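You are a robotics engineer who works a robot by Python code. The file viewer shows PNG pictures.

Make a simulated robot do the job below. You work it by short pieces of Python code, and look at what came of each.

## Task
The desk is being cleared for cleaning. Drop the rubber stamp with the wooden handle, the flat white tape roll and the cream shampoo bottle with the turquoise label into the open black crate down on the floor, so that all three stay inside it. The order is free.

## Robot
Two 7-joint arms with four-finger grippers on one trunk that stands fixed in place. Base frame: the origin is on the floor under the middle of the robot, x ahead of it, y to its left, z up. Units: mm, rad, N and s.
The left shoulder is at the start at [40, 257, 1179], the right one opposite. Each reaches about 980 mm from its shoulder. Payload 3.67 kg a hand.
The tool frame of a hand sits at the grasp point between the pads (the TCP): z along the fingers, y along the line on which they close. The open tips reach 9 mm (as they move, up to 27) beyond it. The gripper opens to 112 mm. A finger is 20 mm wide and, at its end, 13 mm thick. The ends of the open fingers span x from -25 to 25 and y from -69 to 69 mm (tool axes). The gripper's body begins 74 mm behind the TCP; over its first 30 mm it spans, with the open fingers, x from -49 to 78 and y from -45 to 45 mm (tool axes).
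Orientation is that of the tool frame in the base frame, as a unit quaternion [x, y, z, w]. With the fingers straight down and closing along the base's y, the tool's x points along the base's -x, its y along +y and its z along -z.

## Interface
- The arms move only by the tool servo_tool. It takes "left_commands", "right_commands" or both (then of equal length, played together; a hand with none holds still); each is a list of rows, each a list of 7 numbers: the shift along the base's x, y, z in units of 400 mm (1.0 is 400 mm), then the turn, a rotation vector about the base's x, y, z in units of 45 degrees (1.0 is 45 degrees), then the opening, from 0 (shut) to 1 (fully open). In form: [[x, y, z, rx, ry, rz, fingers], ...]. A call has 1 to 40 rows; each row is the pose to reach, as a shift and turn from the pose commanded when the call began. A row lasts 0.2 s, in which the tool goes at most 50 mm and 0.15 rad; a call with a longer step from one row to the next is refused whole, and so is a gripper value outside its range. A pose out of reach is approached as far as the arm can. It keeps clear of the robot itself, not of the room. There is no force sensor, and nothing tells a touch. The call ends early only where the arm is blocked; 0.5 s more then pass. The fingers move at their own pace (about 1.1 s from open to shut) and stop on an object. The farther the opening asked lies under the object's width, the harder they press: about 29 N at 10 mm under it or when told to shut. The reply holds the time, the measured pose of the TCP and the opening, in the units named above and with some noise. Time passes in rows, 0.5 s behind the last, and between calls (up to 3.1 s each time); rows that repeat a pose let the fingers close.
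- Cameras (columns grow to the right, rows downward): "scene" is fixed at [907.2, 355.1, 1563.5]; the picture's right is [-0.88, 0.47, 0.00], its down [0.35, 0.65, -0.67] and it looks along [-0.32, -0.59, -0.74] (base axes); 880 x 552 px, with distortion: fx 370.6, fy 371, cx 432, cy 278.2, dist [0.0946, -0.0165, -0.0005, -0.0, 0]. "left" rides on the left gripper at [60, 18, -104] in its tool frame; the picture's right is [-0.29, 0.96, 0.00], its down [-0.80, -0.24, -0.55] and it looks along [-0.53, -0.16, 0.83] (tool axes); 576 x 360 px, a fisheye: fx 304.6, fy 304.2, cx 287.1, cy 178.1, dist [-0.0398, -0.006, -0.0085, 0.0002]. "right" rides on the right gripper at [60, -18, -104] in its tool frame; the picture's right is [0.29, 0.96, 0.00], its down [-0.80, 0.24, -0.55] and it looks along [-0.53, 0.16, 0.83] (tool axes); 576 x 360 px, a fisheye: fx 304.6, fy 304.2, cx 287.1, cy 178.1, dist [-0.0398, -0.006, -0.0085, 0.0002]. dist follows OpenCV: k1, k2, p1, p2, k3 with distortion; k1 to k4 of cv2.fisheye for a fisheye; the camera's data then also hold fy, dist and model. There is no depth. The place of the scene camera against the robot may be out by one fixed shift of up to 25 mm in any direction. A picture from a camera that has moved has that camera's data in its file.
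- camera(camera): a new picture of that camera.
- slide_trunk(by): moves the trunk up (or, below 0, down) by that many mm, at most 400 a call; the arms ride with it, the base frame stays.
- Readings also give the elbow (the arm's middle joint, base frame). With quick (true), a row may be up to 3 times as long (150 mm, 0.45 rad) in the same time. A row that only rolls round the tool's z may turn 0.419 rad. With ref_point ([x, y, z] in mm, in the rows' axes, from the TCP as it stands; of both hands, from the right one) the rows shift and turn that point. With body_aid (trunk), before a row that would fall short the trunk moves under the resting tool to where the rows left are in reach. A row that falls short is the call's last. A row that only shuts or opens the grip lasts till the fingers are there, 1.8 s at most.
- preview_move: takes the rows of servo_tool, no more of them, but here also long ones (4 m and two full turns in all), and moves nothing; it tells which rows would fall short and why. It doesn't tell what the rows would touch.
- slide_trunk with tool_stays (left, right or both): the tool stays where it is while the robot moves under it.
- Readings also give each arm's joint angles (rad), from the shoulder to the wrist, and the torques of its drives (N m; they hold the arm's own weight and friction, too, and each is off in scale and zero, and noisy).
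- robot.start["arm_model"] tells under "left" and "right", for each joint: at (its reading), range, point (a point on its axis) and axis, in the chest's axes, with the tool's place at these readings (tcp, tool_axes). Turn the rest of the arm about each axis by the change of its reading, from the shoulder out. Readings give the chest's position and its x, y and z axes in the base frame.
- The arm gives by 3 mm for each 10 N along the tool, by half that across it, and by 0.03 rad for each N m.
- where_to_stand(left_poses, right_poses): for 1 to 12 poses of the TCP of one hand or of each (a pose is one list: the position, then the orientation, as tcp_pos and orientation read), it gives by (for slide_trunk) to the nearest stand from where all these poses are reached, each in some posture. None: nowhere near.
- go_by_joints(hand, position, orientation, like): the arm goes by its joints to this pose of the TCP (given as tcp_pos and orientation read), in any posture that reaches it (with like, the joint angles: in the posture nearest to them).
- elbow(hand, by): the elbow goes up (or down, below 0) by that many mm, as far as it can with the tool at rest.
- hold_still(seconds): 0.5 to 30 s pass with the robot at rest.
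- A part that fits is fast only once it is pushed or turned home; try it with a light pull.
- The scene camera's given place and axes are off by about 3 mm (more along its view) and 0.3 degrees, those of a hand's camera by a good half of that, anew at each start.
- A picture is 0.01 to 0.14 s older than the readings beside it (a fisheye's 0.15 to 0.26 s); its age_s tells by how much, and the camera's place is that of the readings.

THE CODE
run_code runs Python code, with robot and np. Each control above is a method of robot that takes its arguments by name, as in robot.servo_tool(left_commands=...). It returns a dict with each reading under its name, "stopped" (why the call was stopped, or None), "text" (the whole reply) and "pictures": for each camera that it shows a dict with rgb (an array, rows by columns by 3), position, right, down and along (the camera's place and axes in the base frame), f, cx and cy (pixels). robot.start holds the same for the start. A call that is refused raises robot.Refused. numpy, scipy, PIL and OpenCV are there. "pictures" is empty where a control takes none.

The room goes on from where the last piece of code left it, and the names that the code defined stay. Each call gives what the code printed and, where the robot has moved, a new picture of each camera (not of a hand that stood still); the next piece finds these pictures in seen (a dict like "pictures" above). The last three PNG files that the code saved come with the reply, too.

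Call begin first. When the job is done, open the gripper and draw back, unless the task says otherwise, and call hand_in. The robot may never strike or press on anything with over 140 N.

Request:
begin()

```text
The code runs in /workdir/runs/start0.
clock: 0.0
left_tcp_pos: [430.0, -26.9, 1109.3]
left_orientation: [-0.001, 1.0, 0.0, -0.001]
left_opening: 112.2
left_joint angles: [1.883, 0.412, -1.501, 1.866, -1.243, 1.669, -1.66]
left_joint torques: [30.87, -0.37, 10.37, -2.51, 0.05, 0.27, 0.02]
left_elbow: [360.0, 368.4, 1280.7]
right_tcp_pos: [410.6, -500.6, 1219.4]
right_orientation: [0.0, 1.0, 0.001, -0.001]
right_opening: 112.1
right_joint angles: [0.255, 1.906, 0.18, 1.827, 2.019, -1.89, 0.318]
right_joint torques: [9.14, 19.66, 8.25, -2.55, 0.03, -0.25, -0.03]
right_elbow: [43.3, -583.2, 1304.2]
trunk travel left (down, up): [-300.0, 214.0]
chest position: [4.4, -2.1, 1177.3]
chest axes: [[1.0, 0.0002, -0.0037], [-0.0002, 1.0, 0.0019], [0.0037, -0.0019, 1.0]]
at 0 s; pictures: scene, right, left
```

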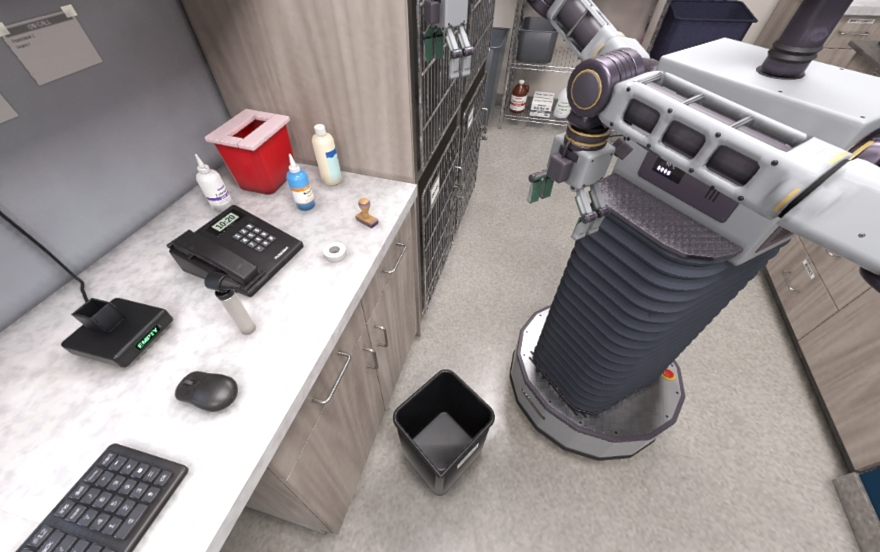

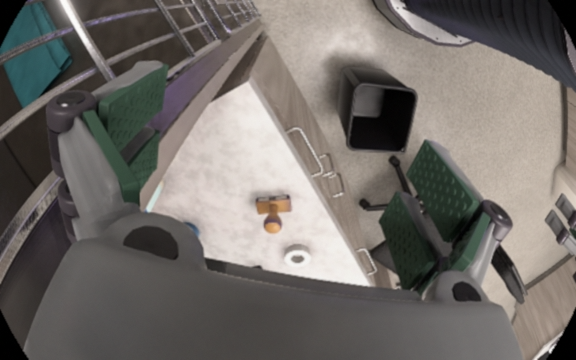

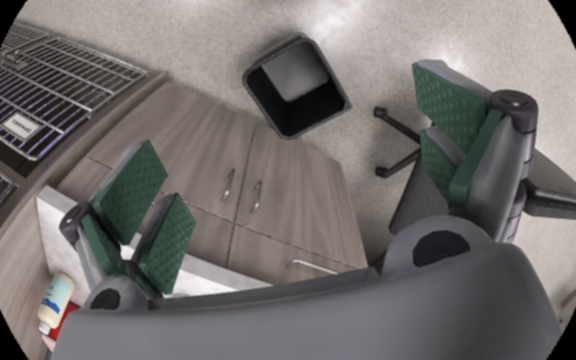

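```python
import numpy as np, cv2
from PIL import Image
print(robot.start.keys())
for k,p in robot.start['pictures'].items():
    print(k,{a:(b if a!='rgb' else b.shape) for a,b in p.items()})
print(robot.start['arm_model'])
print(robot.start['text'])
def crop(p,box,s,name):
    im=Image.fromarray(p['rgb']).crop(box)
    im=im.resize((int(im.width*s),int(im.height*s)),Image.BICUBIC); im.save(name)
P=robot.start['pictures']
crop(P['scene'],(170,80,450,350),4,'a.png')
crop(P['scene'],(360,340,540,520),5,'b.png')
crop(P['right'],(0,0,576,360),2,'c.png')
```

```text
dict_keys(['stopped', 'text', 'clock', 'left_tcp_pos', 'left_orientation', 'left_opening', 'left_joint angles', 'left_joint torques', 'left_elbow', 'right_tcp_pos', 'right_orientation', 'right_opening', 'right_joint angles', 'right_joint torques', 'right_elbow', 'trunk travel left (down, up)', 'chest position', 'chest axes', 'pictures', 'arm_model'])
scene {'position': array([ 907.2,  355.1, 1563.5]), 'right': array([-0.8802,  0.4746,  0.    ]), 'down': array([ 0.3512,  0.6513, -0.6727]), 'along': array([-0.3193, -0.5921, -0.7399]), 'f': 370.6, 'cx': 432.0, 'cy': 278.2, 'fy': 371.0, 'dist': array([ 0.0946, -0.0165, -0.0005, -0.    ,  0.    ]), 'model': 'radial', 'age_s': 0.085, 'rgb': (552, 880, 3)}
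right {'position': array([ 349.8, -517.3, 1323.8]), 'right': array([-0.2898,  0.9571,  0.0019]), 'down': array([0.798 , 0.2405, 0.5526]), 'along': array([ 0.5284,  0.1617, -0.8335]), 'f': 304.6, 'cx': 287.1, 'cy': 178.1, 'fy': 304.2, 'dist': array([-0.0398, -0.006 , -0.0085,  0.0002]), 'model': 'fisheye', 'age_s': 0.22, 'rgb': (360, 576, 3)}
left {'position': array([ 368.5,   -7.7, 1213.8]), 'right': array([2.879e-01, 9.576e-01, 6.000e-04]), 'down': array([ 0.797 , -0.2399,  0.5543]), 'along': array([ 0.5309, -0.1591, -0.8323]), 'f': 304.6, 'cx': 287.1, 'cy': 178.1, 'fy': 304.2, 'dist': array([-0.0398, -0.006 , -0.0085,  0.0002]), 'model': 'fisheye', 'age_s': 0.214, 'rgb': (360, 576, 3)}
{'left': {'at': [1.88251, 0.41207, -1.50081, 1.86593, -1.24285, 1.66836, -1.65963], 'range': [[-1.15192, 2.96706], [-0.40143, 2.56563], [-2.56563, 2.56563], [0.03491, 2.51327], [-2.86234, 2.86234], [-2.00713, 2.00713], [-3.00197, 3.00197]], 'point': [[35.7, 183.4, 0.7], [35.7, 258.8, 0.6], [127.5, 301.1, 30.4], [353.4, 370.2, 106.4], [395.2, 247.4, 129.9], [419.4, -21.8, 157.4], [419.8, -22.0, 102.4]], 'axis': [[0.0, -1.0, 0.0019], [-0.3101, 0.0018, 0.9507], [-0.8711, -0.401, -0.2834], [0.336, -0.0658, -0.9396], [-0.0892, 0.9908, -0.1014], [0.9959, 0.0904, 0.007], [-0.0073, 0.0033, 1.0]], 'slides': [False, False, False, False, False, False, False], 'tcp': [421.0, -22.6, -64.1], 'tool_axes': [[-1.0, -0.0016, -0.0073], [-0.0016, 1.0, -0.0034], [0.0073, -0.0033, -1.0]]}, 'right': {'at': [0.25447, 1.90573, 0.17977, 1.82788, 2.01865, -1.89037, 0.31678], 'range': [[-1.15192, 2.96706], [-0.40143, 2.56563], [-2.56563, 2.56563], [0.03491, 2.51327], [-2.86234, 2.86234], [-2.00713, 2.00713], [-3.00197, 3.00197]], 'point': [[35.7, -178.8, 1.4], [35.7, -254.3, 1.5], [26.8, -353.8, 35.3], [35.6, -584.0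, 127.3], [155.4, -575.0, 181.5], [399.9, -494.2, 268.3], [400.2, -494.3, 213.3]], 'axis': [[0.0, -1.0, 0.0019], [-0.9669, -0.0005, -0.2552], [-0.0839, -0.9438, 0.3197], [-0.4099, 0.3251, 0.8522], [0.8997, 0.2976, 0.3192], [0.3126, -0.9499, 0.0046], [0.0065, -0.0027, -1.0]], 'slides': [False, False, False, False, False, False, False], 'tcp': [401.3, -494.8, 46.8], 'tool_axes': [[-1.0, -0.0011, -0.0065], [-0.0011, 1.0, -0.0027], [0.0065, -0.0027, -1.0]]}}
clock: 0.0
left_tcp_pos: [430.0, -26.9, 1109.3]
left_orientation: [-0.001, 1.0, 0.0, -0.001]
left_opening: 112.2
left_joint angles: [1.883, 0.412, -1.501, 1.866, -1.243, 1.669, -1.66]
left_joint torques: [30.87, -0.37, 10.37, -2.51, 0.05, 0.27, 0.02]
left_elbow: [360.0, 368.4, 1280.7]
right_tcp_pos: [410.6, -500.6, 1219.4]
right_orientation: [0.0, 1.0, 0.001, -0.001]
right_opening: 112.1
right_joint angles: [0.255, 1.906, 0.18, 1.827, 2.019, -1.89, 0.318]
right_joint torques: [9.14, 19.66, 8.25, -2.55, 0.03, -0.25, -0.03]
right_elbow: [43.3, -583.2, 1304.2]
trunk travel left (down, up): [-300.0, 214.0]
chest position: [4.4, -2.1, 1177.3]
chest axes: [[1.0, 0.0002, -0.0037], [-0.0002, 1.0, 0.0019], [0.0037, -0.0019, 1.0]]
at 0 s; pictures: a.png, b.png, c.png
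```

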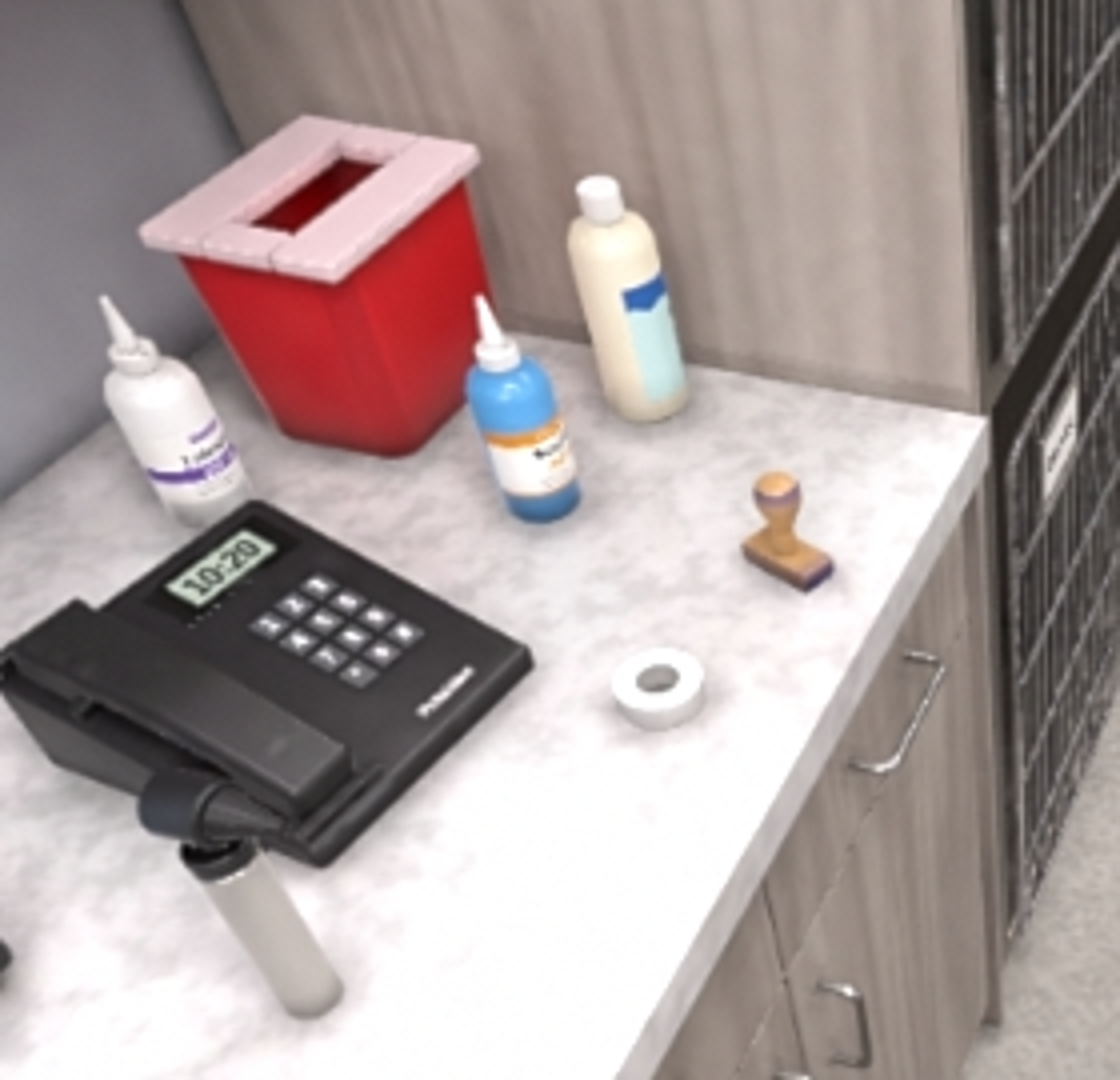

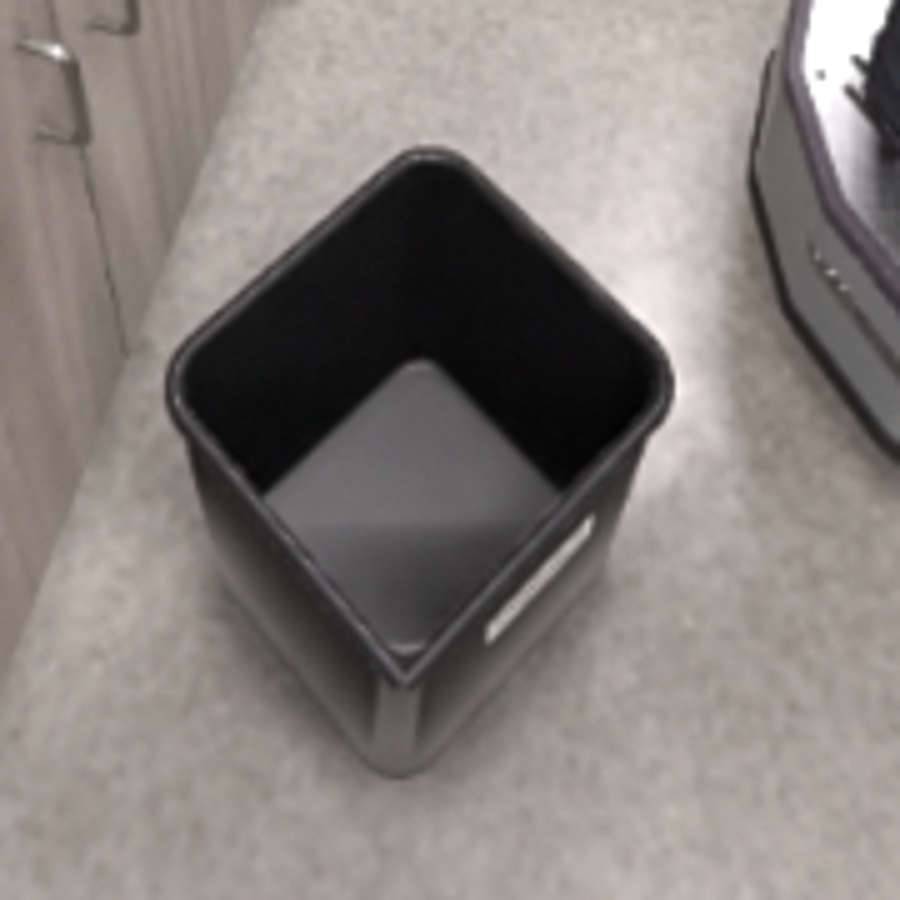

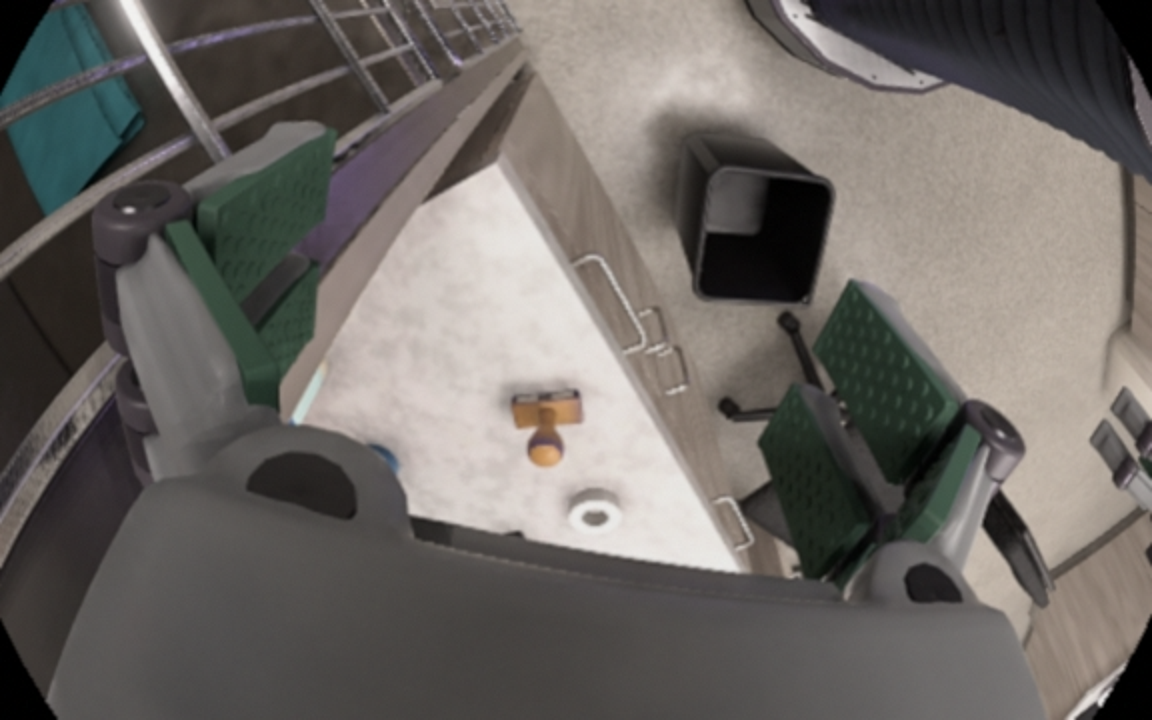

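```python
from scipy.spatial.transform import Rotation as Rot
def Kof(p): return np.array([[p['f'],0,p['cx']],[0,p['fy'],p['cy']],[0,0,1.]])
def Rof(p): return np.array([p['right'],p['down'],p['along']])
def ray(p,u,v):
    if p['model']=='fisheye':
        x=(u-p['cx'])/p['f']; y=(v-p['cy'])/p['fy']; rd=np.hypot(x,y); k=p['dist']; th=rd
        for i in range(30):
            f=th*(1+k[0]*th**2+k[1]*th**4+k[2]*th**6+k[3]*th**8)-rd
            df=1+3*k[0]*th**2+5*k[1]*th**4+7*k[2]*th**6+9*k[3]*th**8
            th-=f/df
        d=np.array([x/max(rd,1e-9)*np.sin(th),y/max(rd,1e-9)*np.sin(th),np.cos(th)])
    else:
        q=cv2.undistortPointsIter(np.array([[[u,v]]],float),Kof(p),np.array(p['dist']),None,None,(3,100,1e-9))[0,0]
        d=np.array([q[0],q[1],1.])
    d=Rof(p).T@d
    return np.array(p['position'],float),d/np.linalg.norm(d)
def proj(p,X):
    X=np.atleast_2d(np.array(X,float)); c=(X-p['position'])@Rof(p).T
    if p['model']=='fisheye':
        r=np.hypot(c[:,0],c[:,1]); th=np.arctan2(r,c[:,2]); k=p['dist']
        rd=th*(1+k[0]*th**2+k[1]*th**4+k[2]*th**6+k[3]*th**8)
        return np.c_[p['cx']+p['f']*rd*c[:,0]/np.maximum(r,1e-9),p['cy']+p['fy']*rd*c[:,1]/np.maximum(r,1e-9)]
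    return cv2.projectPoints(c,np.zeros(3),np.zeros(3),Kof(p),np.array(p['dist']))[0][:,0]
def onz(p,u,v,z):
    o,d=ray(p,u,v); return o+d*(z-o[2])/d[2]
def tri(*obs):
    A=np.zeros((3,3));b=np.zeros(3);rs=[ray(*o) for o in obs]
    for o,d in rs:
        M=np.eye(3)-np.outer(d,d);A+=M;b+=M@o
    X=np.linalg.solve(A,b)
    return X.round(1),[round(float(np.linalg.norm(np.cross(X-o,d))),1) for o,d in rs]
np.set_printoptions(suppress=True,precision=3,linewidth=150)
S,R,L=P['scene'],P['right'],P['left']
def sa(x,y): return (S,170+x/4-.5,80+y/4-.5)
def sb(x,y): return (S,360+x/5-.5,340+y/5-.5)
def rc(x,y): return (R,x/2-.5,y/2-.5)
print('knob',tri(sa(777,494),rc(546,450)))
print('tape',tri(sa(657,678),rc(595,516)))
print('corner',tri(sa(985,416),rc(497,163),(L,45,186)))
print('corner',tri(rc(497,163),(L,45,186)))
print('cap',tri(sa(598,186),(L,43,331)))
print('crate', tri(sb(430,150),rc(712,170),(L,244,73)))
print('crate', tri(sb(672,385),rc(830,183),(L,303,37)))
print('crate', tri(sb(402,685),rc(808,302),(L,351,107)))
print('crate', tri(sb(168,385),rc(697,298),(L,286,139)))
crop(P['left'],(0,0,576,360),2,'c.png')
crop(P['scene'],(0,0,880,552),1.6,'a.png')
```

```text
knob (array([ 676.9, -445.7,  961.6]), [4.7, 4.7])
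tape (array([ 795.2, -364.8,  913.5]), [5.6, 5.6])
corner (array([ 477.6, -537.9,  881.7]), [22.9, 2.7, 23.4])
corner (array([ 483.7, -539.1,  853.9]), [4.6, 4.6])
cap (array([ 702.6, -683. , 1065. ]), [7.4, 7.4])
crate (array([ 543.6, -205.7,  320.9]), [9.1, 5.5, 13.2])
crate (array([486.2,   8. , 322.2]), [1.8, 2.9, 3.2])
crate (array([732.2,  83.9, 322.5]), [4.2, 6.2, 9.0])
crate (array([ 785.2, -142.2,  331.4]), [3.7, 3.1, 6.1])
at 0 s; pictures: c.png, a.png
```

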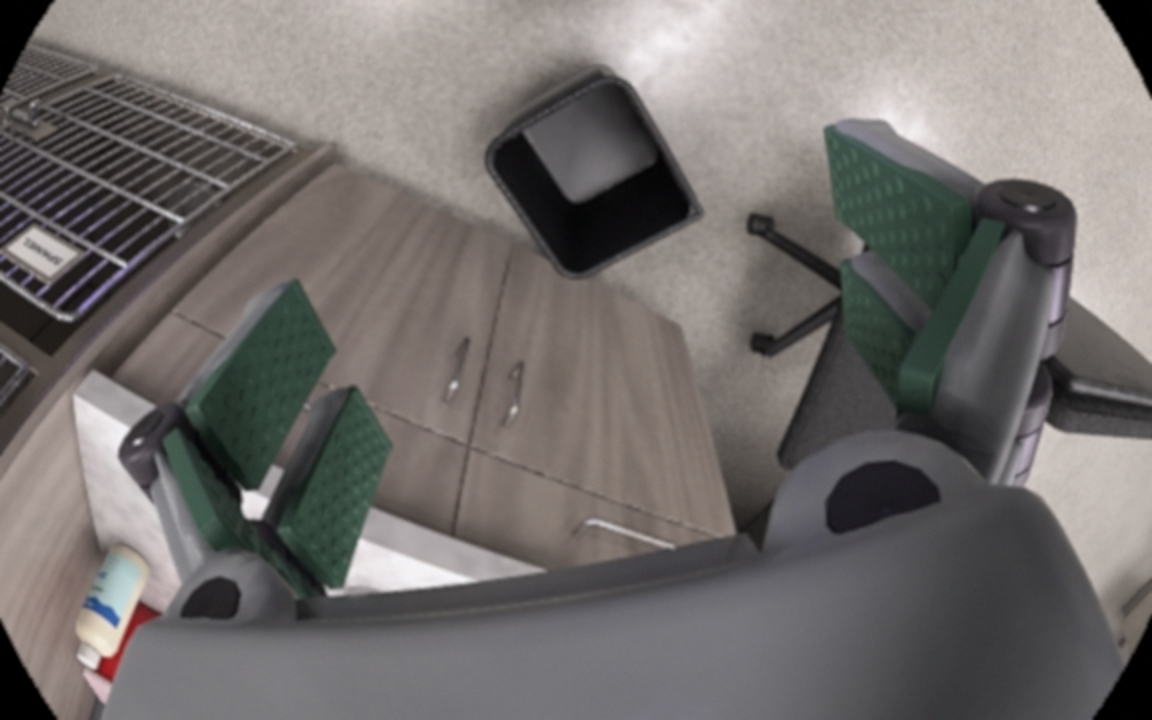

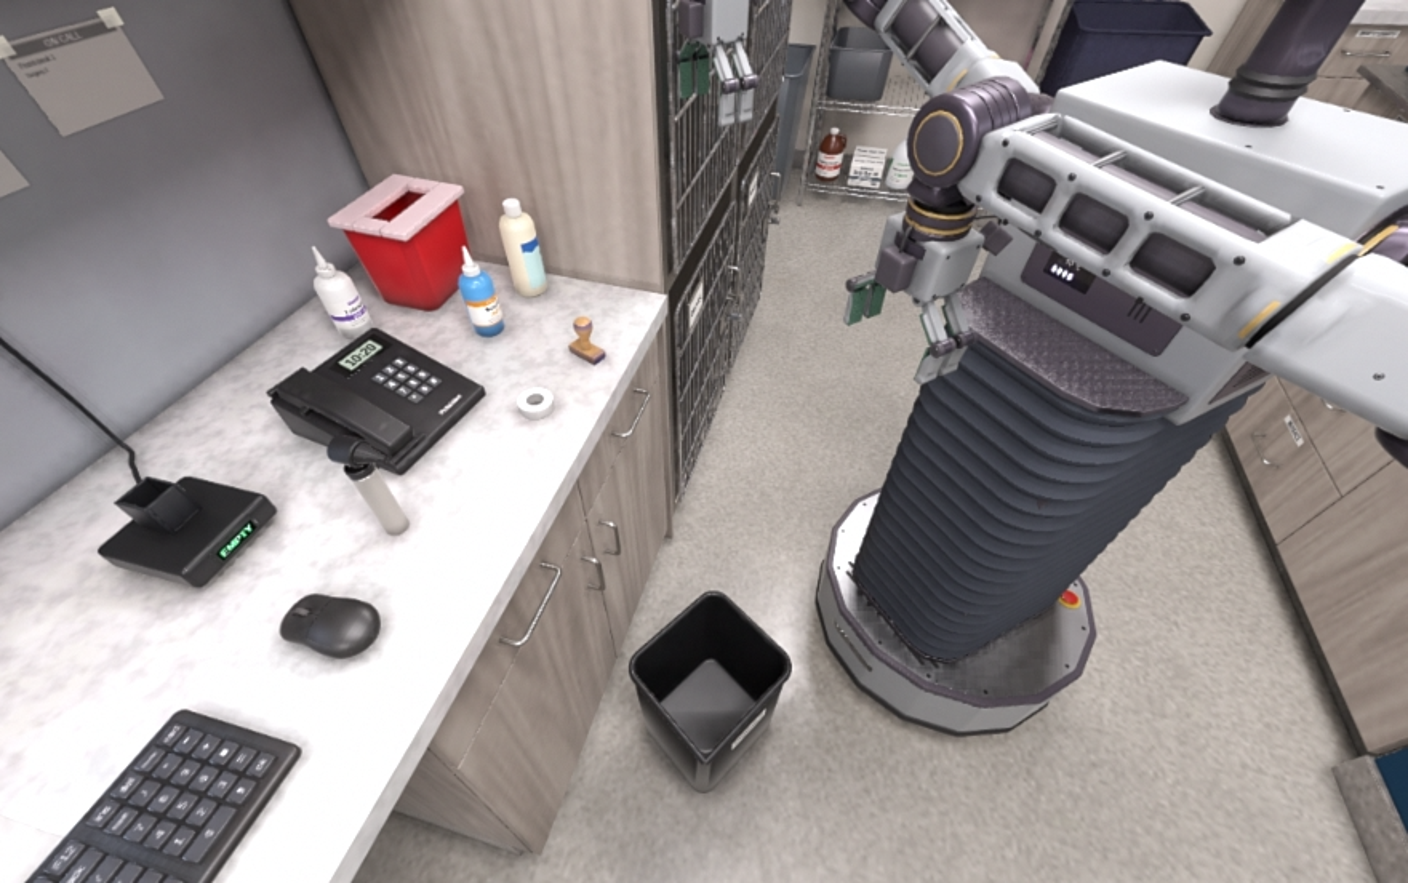

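```python
for z in (880,895):
    print('z',z)
    for n,o in dict(corner=sa(985,416),edge1=sa(615,1078),edge2=(S,208,550),wall1=sa(700,366),wall2=sa(500,331),bottle=sa(648,395),blue=sa(543,497),stamp=sa(787,568),tape=sa(659,695),red1=sa(400,457),red2=sa(285,435),red3=sa(490,330),white=sa(208,500),ph1=sa(533,665),ph2=sa(325,867),ph3=sa(255,510),oto=sa(315,995),mouse=(S,207,394)).items():
        print(n,onz(*o,z).round(0))
    for n,o in dict(corner=rc(497,163),edge=rc(743,570),e2=rc(620,365),w=rc(415,208),stamp=rc(546,405),tape=rc(595,505)).items():
        print('R',n,onz(*o,z).round(0))
    for n,o in dict(corner=(L,37,198),corner2=(L,45,186),e=(L,235,290),w=(L,50,275),b=(L,63,283)).items():
        print('L',n,onz(*o,z).round(0))
```

```text
z 880
corner [ 463. -579.  880.]
edge1 [ 909. -123.  880.]
edge2 [1147.  120.  880.]
wall1 [ 640. -753.  880.]
wall2 [ 770. -879.  880.]
bottle [ 691. -732.  880.]
blue [ 804. -637.  880.]
stamp [ 674. -475.  880.]
tape [ 797. -392.  880.]
red1 [ 884. -735.  880.]
red2 [ 954. -802.  880.]
red3 [ 777. -884.  880.]
white [1017. -741.  880.]
ph1 [ 861. -459.  880.]
ph2 [1013. -343.  880.]
ph3 [ 990. -714.  880.]
oto [1034. -252.  880.]
mouse [1126. -134.  880.]
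R corner [ 481. -538.  880.]
R edge [ 879. -135.  880.]
R e2 [ 628. -391.  880.]
R w [ 533. -592.  880.]
R stamp [ 690. -442.  880.]
R tape [ 807. -356.  880.]
L corner [ 485. -552.  880.]
L corner2 [ 471. -499.  880.]
L e [ 798. -240.  880.]
L w [ 697. -768.  880.]
L b [ 730. -736.  880.]
z 895
corner [ 473. -558.  895.]
edge1 [ 909. -113.  895.]
edge2 [1142.  126.  895.]
wall1 [ 646. -729.  895.]
wall2 [ 773. -852.  895.]
bottle [ 696. -708.  895.]
blue [ 806. -615.  895.]
stamp [ 679. -457.  895.]
tape [ 799. -376.  895.]
red1 [ 885. -711.  895.]
red2 [ 953. -776.  895.]
red3 [ 780. -857.  895.]
white [1015. -717.  895.]
ph1 [ 862. -441.  895.]
ph2 [1010. -328.  895.]
ph3 [ 988. -691.  895.]
oto [1031. -239.  895.]
mouse [1121. -123.  895.]
R corner [ 476. -537.  895.]
R edge [ 861. -147.  895.]
R e2 [ 618. -395.  895.]
R w [ 527. -590.  895.]
R stamp [ 678. -444.  895.]
R tape [ 792. -361.  895.]
L corner [ 480. -528.  895.]
L corner2 [ 466. -477.  895.]
L e [ 779. -230.  895.]
L w [ 682. -734.  895.]
L b [ 714. -703.  895.]
at 0 s; pictures: none, as the robot has not moved
```

```python
state=dict(robot.start)
def upd(r):
    for k,v in r.items():
        if k!='pictures': state[k]=v
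    return r
def pose(h): return np.array(state[h+'_tcp_pos'],float),Rot.from_quat(state[h+'_orientation'])
grip={'left':1.0,'right':1.0}
def rows_to(h,wps,step=30,astep=0.1,g=None,hold=1,ease=True):
    p0,R0=pose(h); rows=[]; p,Rr=p0,R0
    g=grip[h] if g is None else g
    for (p1,R1) in wps:
        p1=p if p1 is None else np.array(p1,float); R1=Rr if R1 is None else R1
        dr=(R1*Rr.inv()).as_rotvec()
        k=1.45 if ease else 1
        n=int(max(1,np.ceil(k*np.linalg.norm(p1-p)/step),np.ceil(k*np.linalg.norm(dr)/astep)))
        for i in range(1,n+1):
            t=i/n
            if ease: t=t-0.4*np.sin(2*np.pi*t)/(2*np.pi)
            pi=p+(p1-p)*t; Ri=Rot.from_rotvec(dr*t)*Rr
            rows.append(list((pi-p0)/400)+list((Ri*R0.inv()).as_rotvec()/(np.pi/4))+[g])
        p,Rr=p1,R1
    rows+= [rows[-1]]*hold
    return [[float(x) for x in r] for r in rows]
def show(h):
    p,Rr=pose(h); M=Rr.as_matrix()
    print(h,'p',p.round(1),'z',M[:,2].round(3),'y',M[:,1].round(3),'open',state[h+'_opening'],'elbow',state[h+'_elbow'],'q',np.round(state[h+'_joint angles'],2),'chest z',state['chest position'][2],'t',state['clock'])
def move(h,p=None,R=None,g=None,wps=None,**kw):
    if g is not None: grip[h]=g
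    rows=rows_to(h,wps or [(p,R)],**kw)
    assert len(rows)<=40,len(rows)
    r=upd(robot.servo_tool(**{h+'_commands':rows}))
    if r['stopped']: print('STOPPED',r['stopped'])
    show(h); return r
def prev(h,p=None,R=None,wps=None,**kw):
    rows=rows_to(h,wps or [(p,R)],**kw)
    r=robot.preview_move(**{h+'_commands':rows}); print(len(rows),r['text']); return r
def orient(az,tilt,roll=0):
    # fingers tilted by tilt (deg) from straight down toward azimuth az; roll about tool z
    return Rot.from_euler('z',az,degrees=True)*Rot.from_euler('y',-tilt,degrees=True)*Rot.from_quat([0,1,0,0])*Rot.from_euler('z',roll,degrees=True)
print(orient(0,30).as_matrix())
r=move('right',[430,-380,1219])
print(r['text']); print(r['pictures'].keys())
crop(S,(500,40,680,260),5,'a.png')
for n,o,z in [('wheel',(L,380,112),30),('wheel',(L,380,172),30),('seat',(L,392,230),480),('seat2',(L,530,160),480)]: print(n,onz(*o,z))
```

```text
[[-0.866  0.     0.5  ]
 [ 0.     1.     0.   ]
 [-0.5    0.    -0.866]]
right p [ 428.3 -376.4 1218.9] z [-0.004  0.002 -1.   ] y [0.    1.    0.002] open 112.1 elbow [64.0, -546.9, 1382.1] q [ 0.03  2.15  0.36  1.94  2.25 -1.67  0.5 ] chest z 1178.7 t 2.6
clock: 2.6
left_tcp_pos: [429.8, -26.9, 1109.3]
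left_orientation: [-0.001, 1.0, 0.001, -0.001]
left_opening: 112.2
left_joint angles: [1.881, 0.41, -1.501, 1.866, -1.243, 1.669, -1.658]
left_joint torques: [31.01, -0.82, 10.72, -2.62, 0.09, 0.26, 0.02]
left_elbow: [356.2, 369.9, 1285.4]
right_tcp_pos: [428.3, -376.4, 1218.9]
right_orientation: [0.0, 1.0, 0.001, -0.002]
right_opening: 112.1
right_joint angles: [0.026, 2.154, 0.361, 1.939, 2.253, -1.67, 0.503]
right_joint torques: [10.51, 14.13, 6.76, -5.19, -0.01, -0.34, -0.07]
right_elbow: [64.0, -546.9, 1382.1]
right joints allow a turn about the tool's z of: [2.793, -3.665]
trunk travel left (down, up): [-300.0, 214.0]
chest position: [4.7, -1.0, 1178.7]
chest axes: [[1.0, 0.0, -0.0038], [0.0, 1.0, 0.0014], [0.0038, -0.0014, 1.0]]
dict_keys([])
wheel [912.348 244.588  30.   ]
wheel [1217.939  200.847   30.   ]
seat [1150.556  139.624  480.   ]
seat2 [1020.144  743.713  480.   ]
at 3 s; pictures: scene, right, a.png
```

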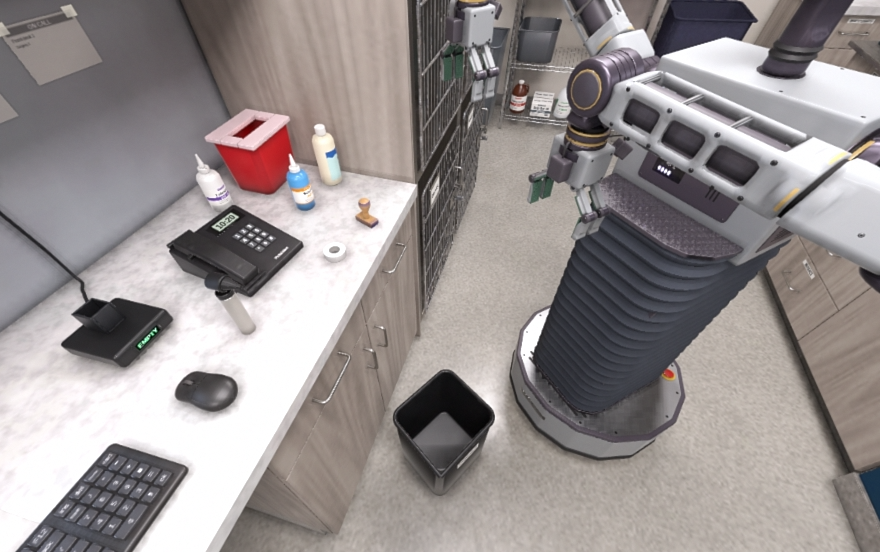

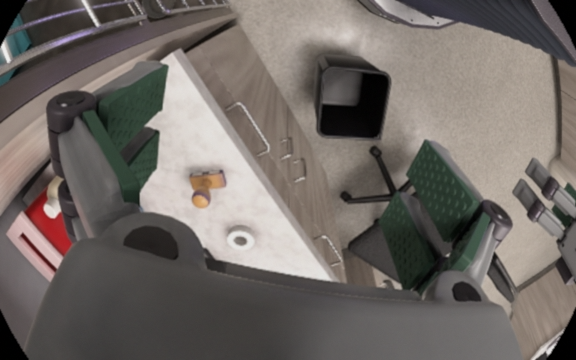

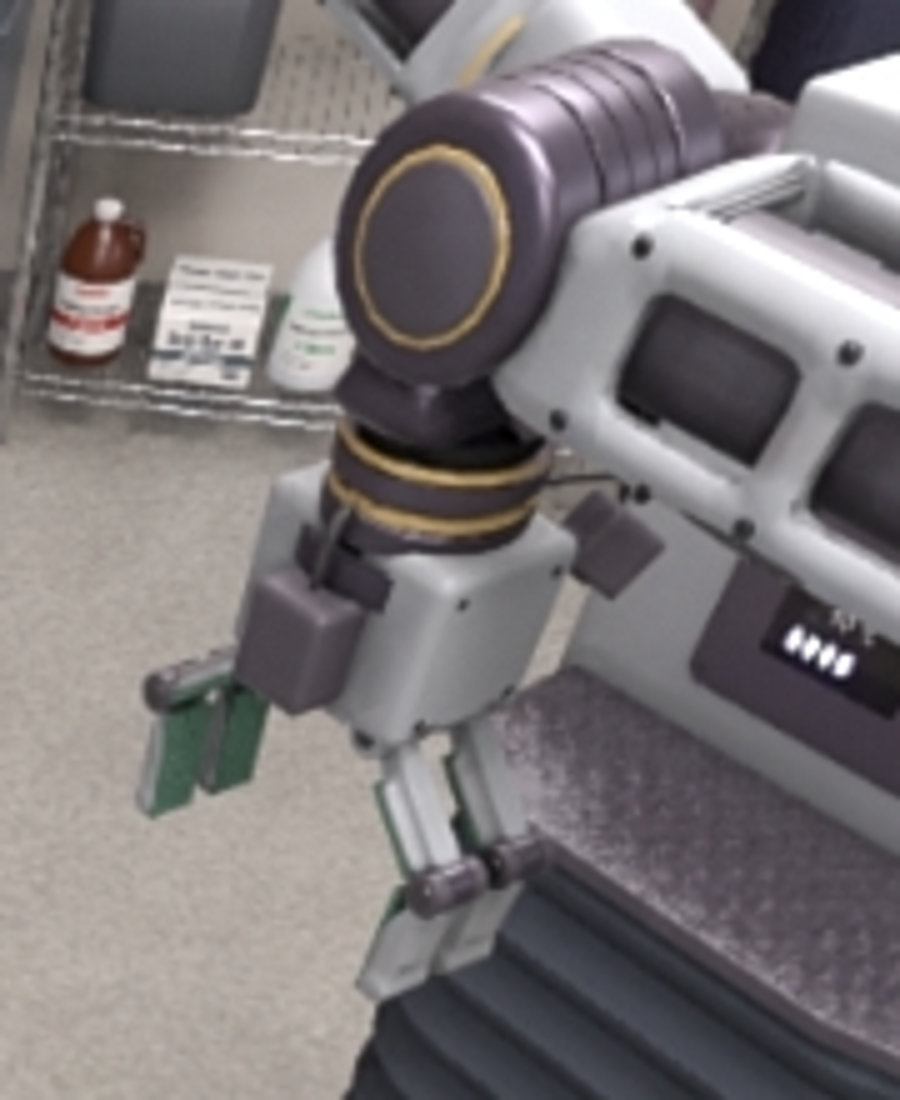

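```python
R1=seen['right']
r=prev('right',[610,-390,1150],orient(-55,25))
```

```text
17 every row is in reach
at 3 s; pictures: scene
```

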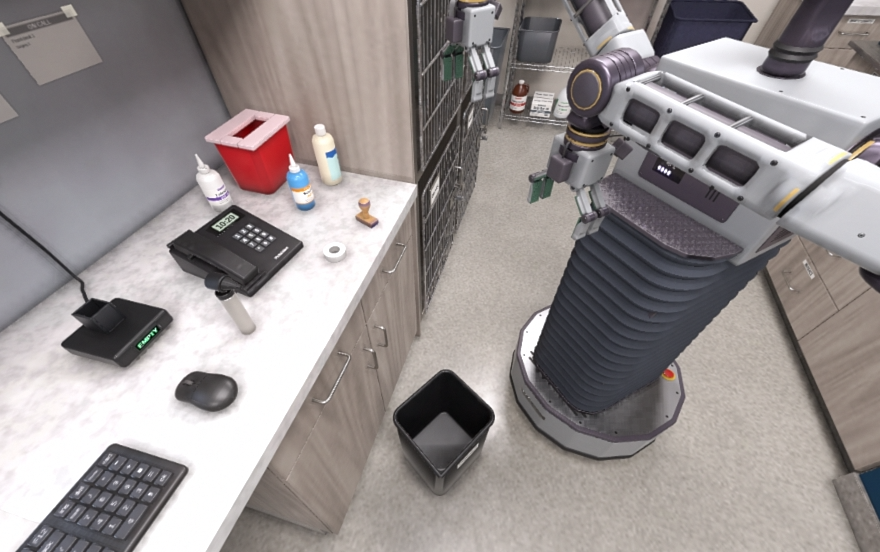

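```python
r=move('right',[610,-390,1150],orient(-55,25))
def snap(c,name=None,s=2):
    p=robot.camera(camera=c)['pictures'][c]
    if name: crop(p,(0,0,p['rgb'].shape[1],p['rgb'].shape[0]),s,name)
    return p
R2=snap('right','a.png')
```

```text
right p [ 609.7 -392.7 1154.1] z [ 0.243 -0.35  -0.905] y [ 0.817  0.576 -0.004] open 112.1 elbow [192.2, -492.7, 1395.6] q [-0.52  2.36  0.61  1.71  1.78 -1.4   1.55] chest z 1177.3 t 6.3
at 6 s; pictures: scene, right, a.png
```

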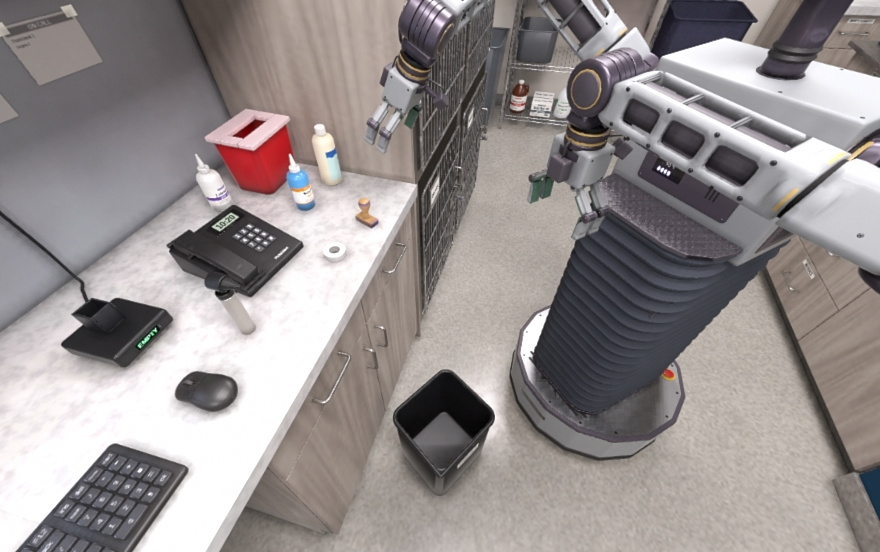

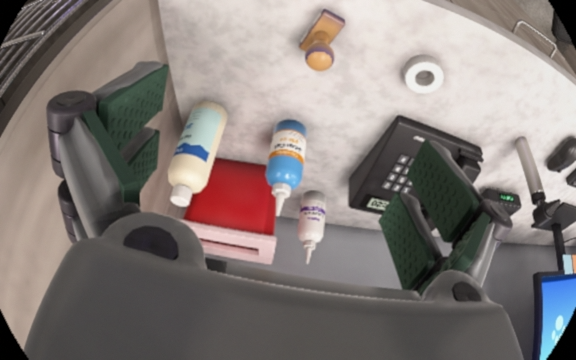

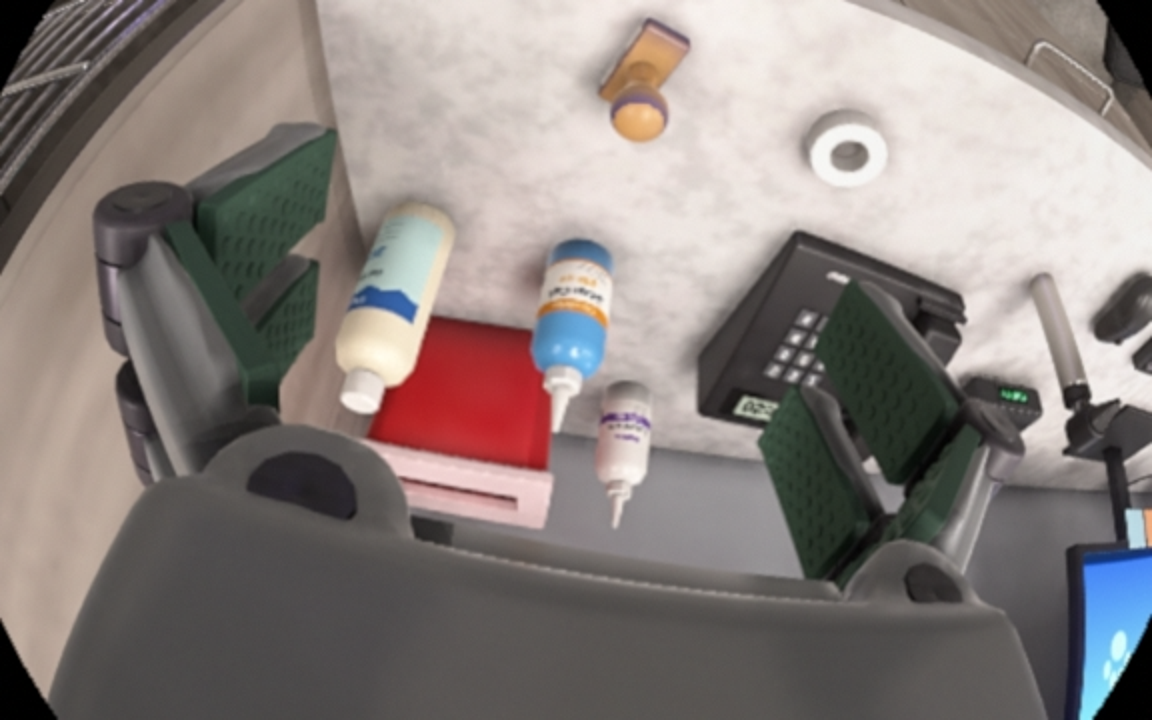

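```python
def c2(p,x,y): return (p,x/2-.25,y/2-.25)
print(R2['position'],seen['right']['position'])
print('knob',tri(c2(R,546,448),(R1,201,198),c2(R2,640,113)))
print('tape',tri(c2(R,595,516),(R1,240,240),c2(R2,848,155)))
print('cap',tri((L,43,331),c2(R2,359,401)))
print('cap',tri(sa(598,186),c2(R2,359,401)))
print('knob S',tri(sa(777,494),c2(R2,640,113)))
print('tape S',tri(sa(657,678),c2(R2,848,155)))
for i in range(3):
    upd(robot.hold_still(seconds=0.5)); show('right')
crop(R,(230,170,340,290),8,'a.png');crop(R1,(160,150,280,270),8,'b.png');crop(R2,(280,0,460,110),6,'c.png')
```

```text
[ 538.3 -321.5 1222.6] [ 538.3 -321.5 1222.6]
knob (array([ 684.3, -440.9,  946.4]), [0.8, 0.4, 0.7])
tape (array([ 804.8, -357.3,  900.3]), [1.3, 0.6, 0.8])
cap (array([ 698. , -666.7, 1061.7]), [0.0, 0.0])
cap (array([ 701.3, -677.4, 1066. ]), [8.5, 8.5])
knob S (array([ 679.1, -436.9,  966.8]), [5.5, 5.5])
tape S (array([ 796.5, -358.9,  918.5]), [5.5, 5.5])
right p [ 610.1 -392.8 1153.8] z [ 0.246 -0.349 -0.904] y [ 0.816  0.578 -0.001] open 112.1 elbow [192.2, -492.7, 1395.6] q [-0.52  2.36  0.61  1.71  1.78 -1.4   1.55] chest z 1177.3 t 6.8
right p [ 610.  -392.8 1153.9] z [ 0.246 -0.349 -0.904] y [ 0.816  0.578 -0.001] open 112.1 elbow [192.2, -492.7, 1395.6] q [-0.52  2.36  0.61  1.71  1.78 -1.4   1.55] chest z 1177.3 t 7.3
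right p [ 610.  -392.8 1153.9] z [ 0.246 -0.349 -0.904] y [ 0.816  0.578 -0.001] open 112.1 elbow [192.2, -492.7, 1395.6] q [-0.52  2.36  0.61  1.71  1.78 -1.4   1.55] chest z 1177.3 t 7.8
at 8 s; pictures: scene, a.png, b.png, c.png
```

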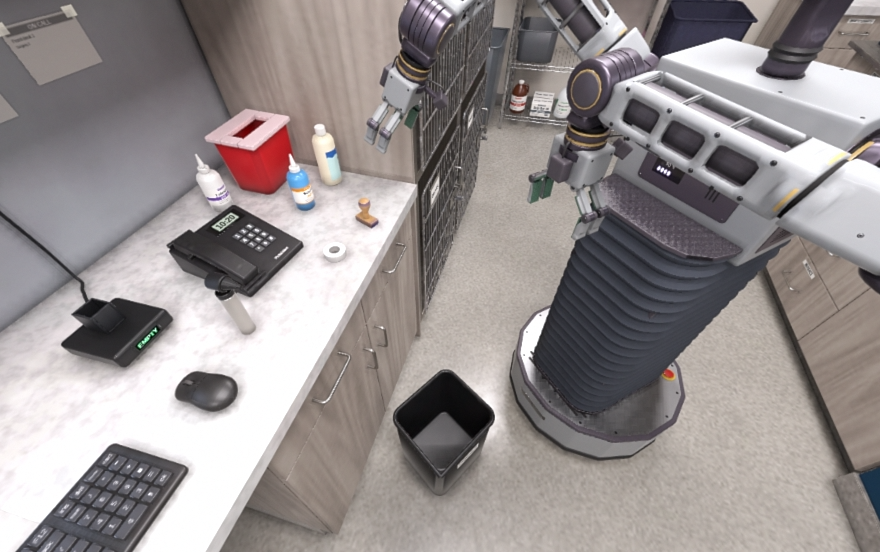

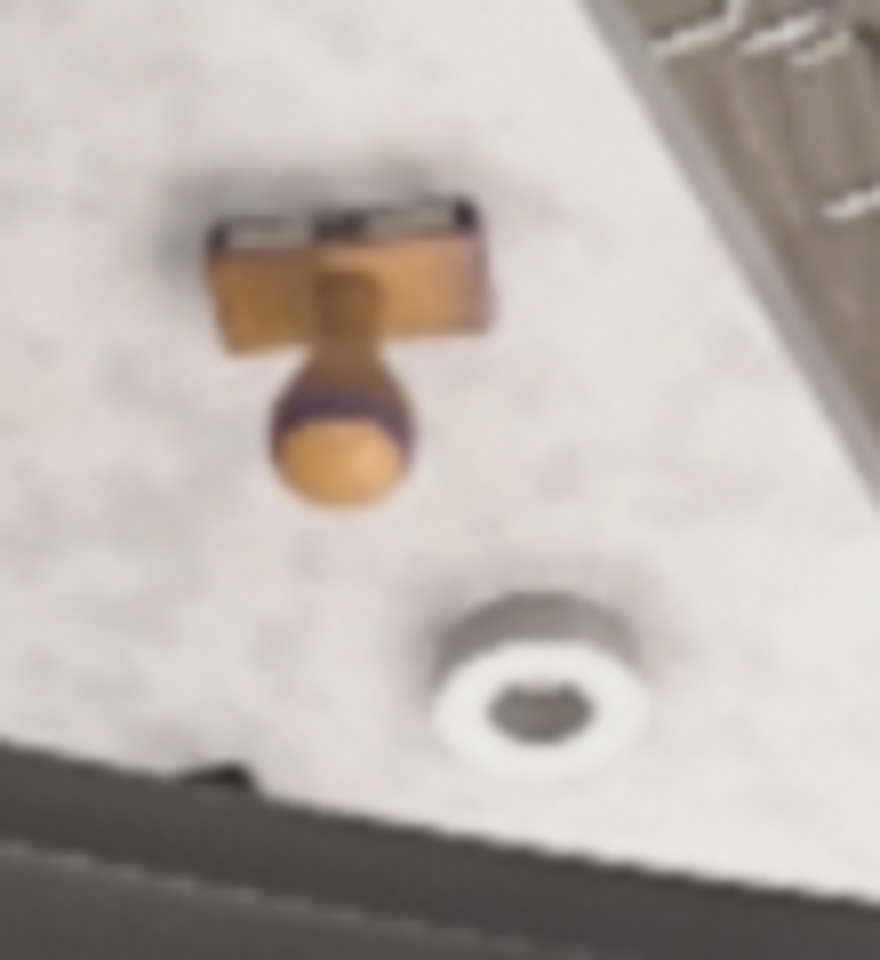

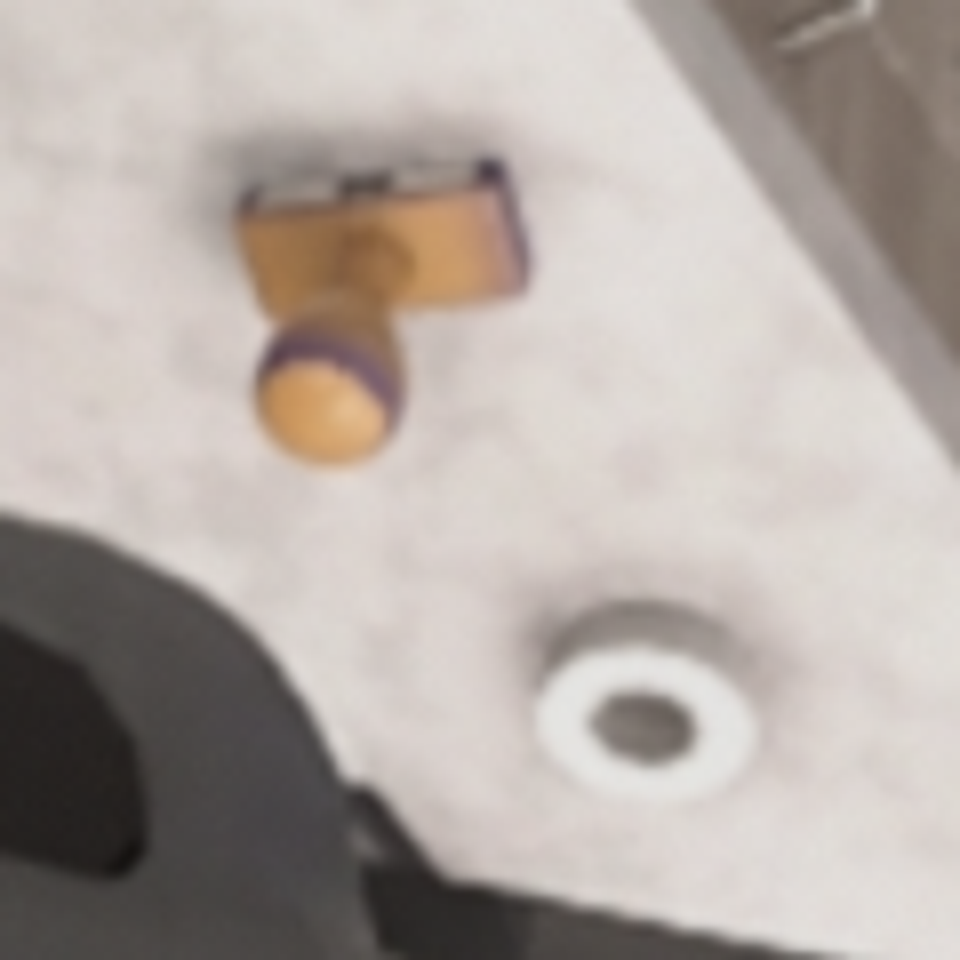

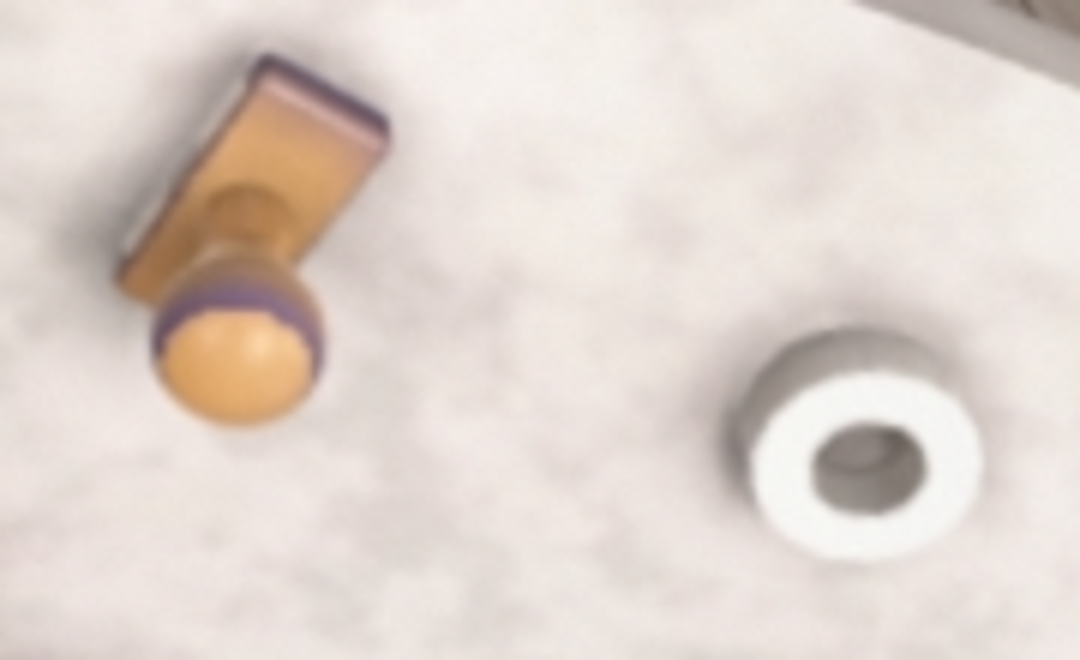

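```python
r=move('right',[770,-380,1060],orient(-70,15))
R3=snap('right','a.png')
```

```text
right p [ 742.1 -382.  1076.2] z [ 0.117 -0.258 -0.959] y [0.926 0.377 0.012] open 112.1 elbow [325.9, -430.5, 1289.3] q [-1.15  2.54  1.07  1.04  1.7  -1.52  1.55] chest z 1177.2 t 9.9
at 10 s; pictures: scene, right, a.png
```

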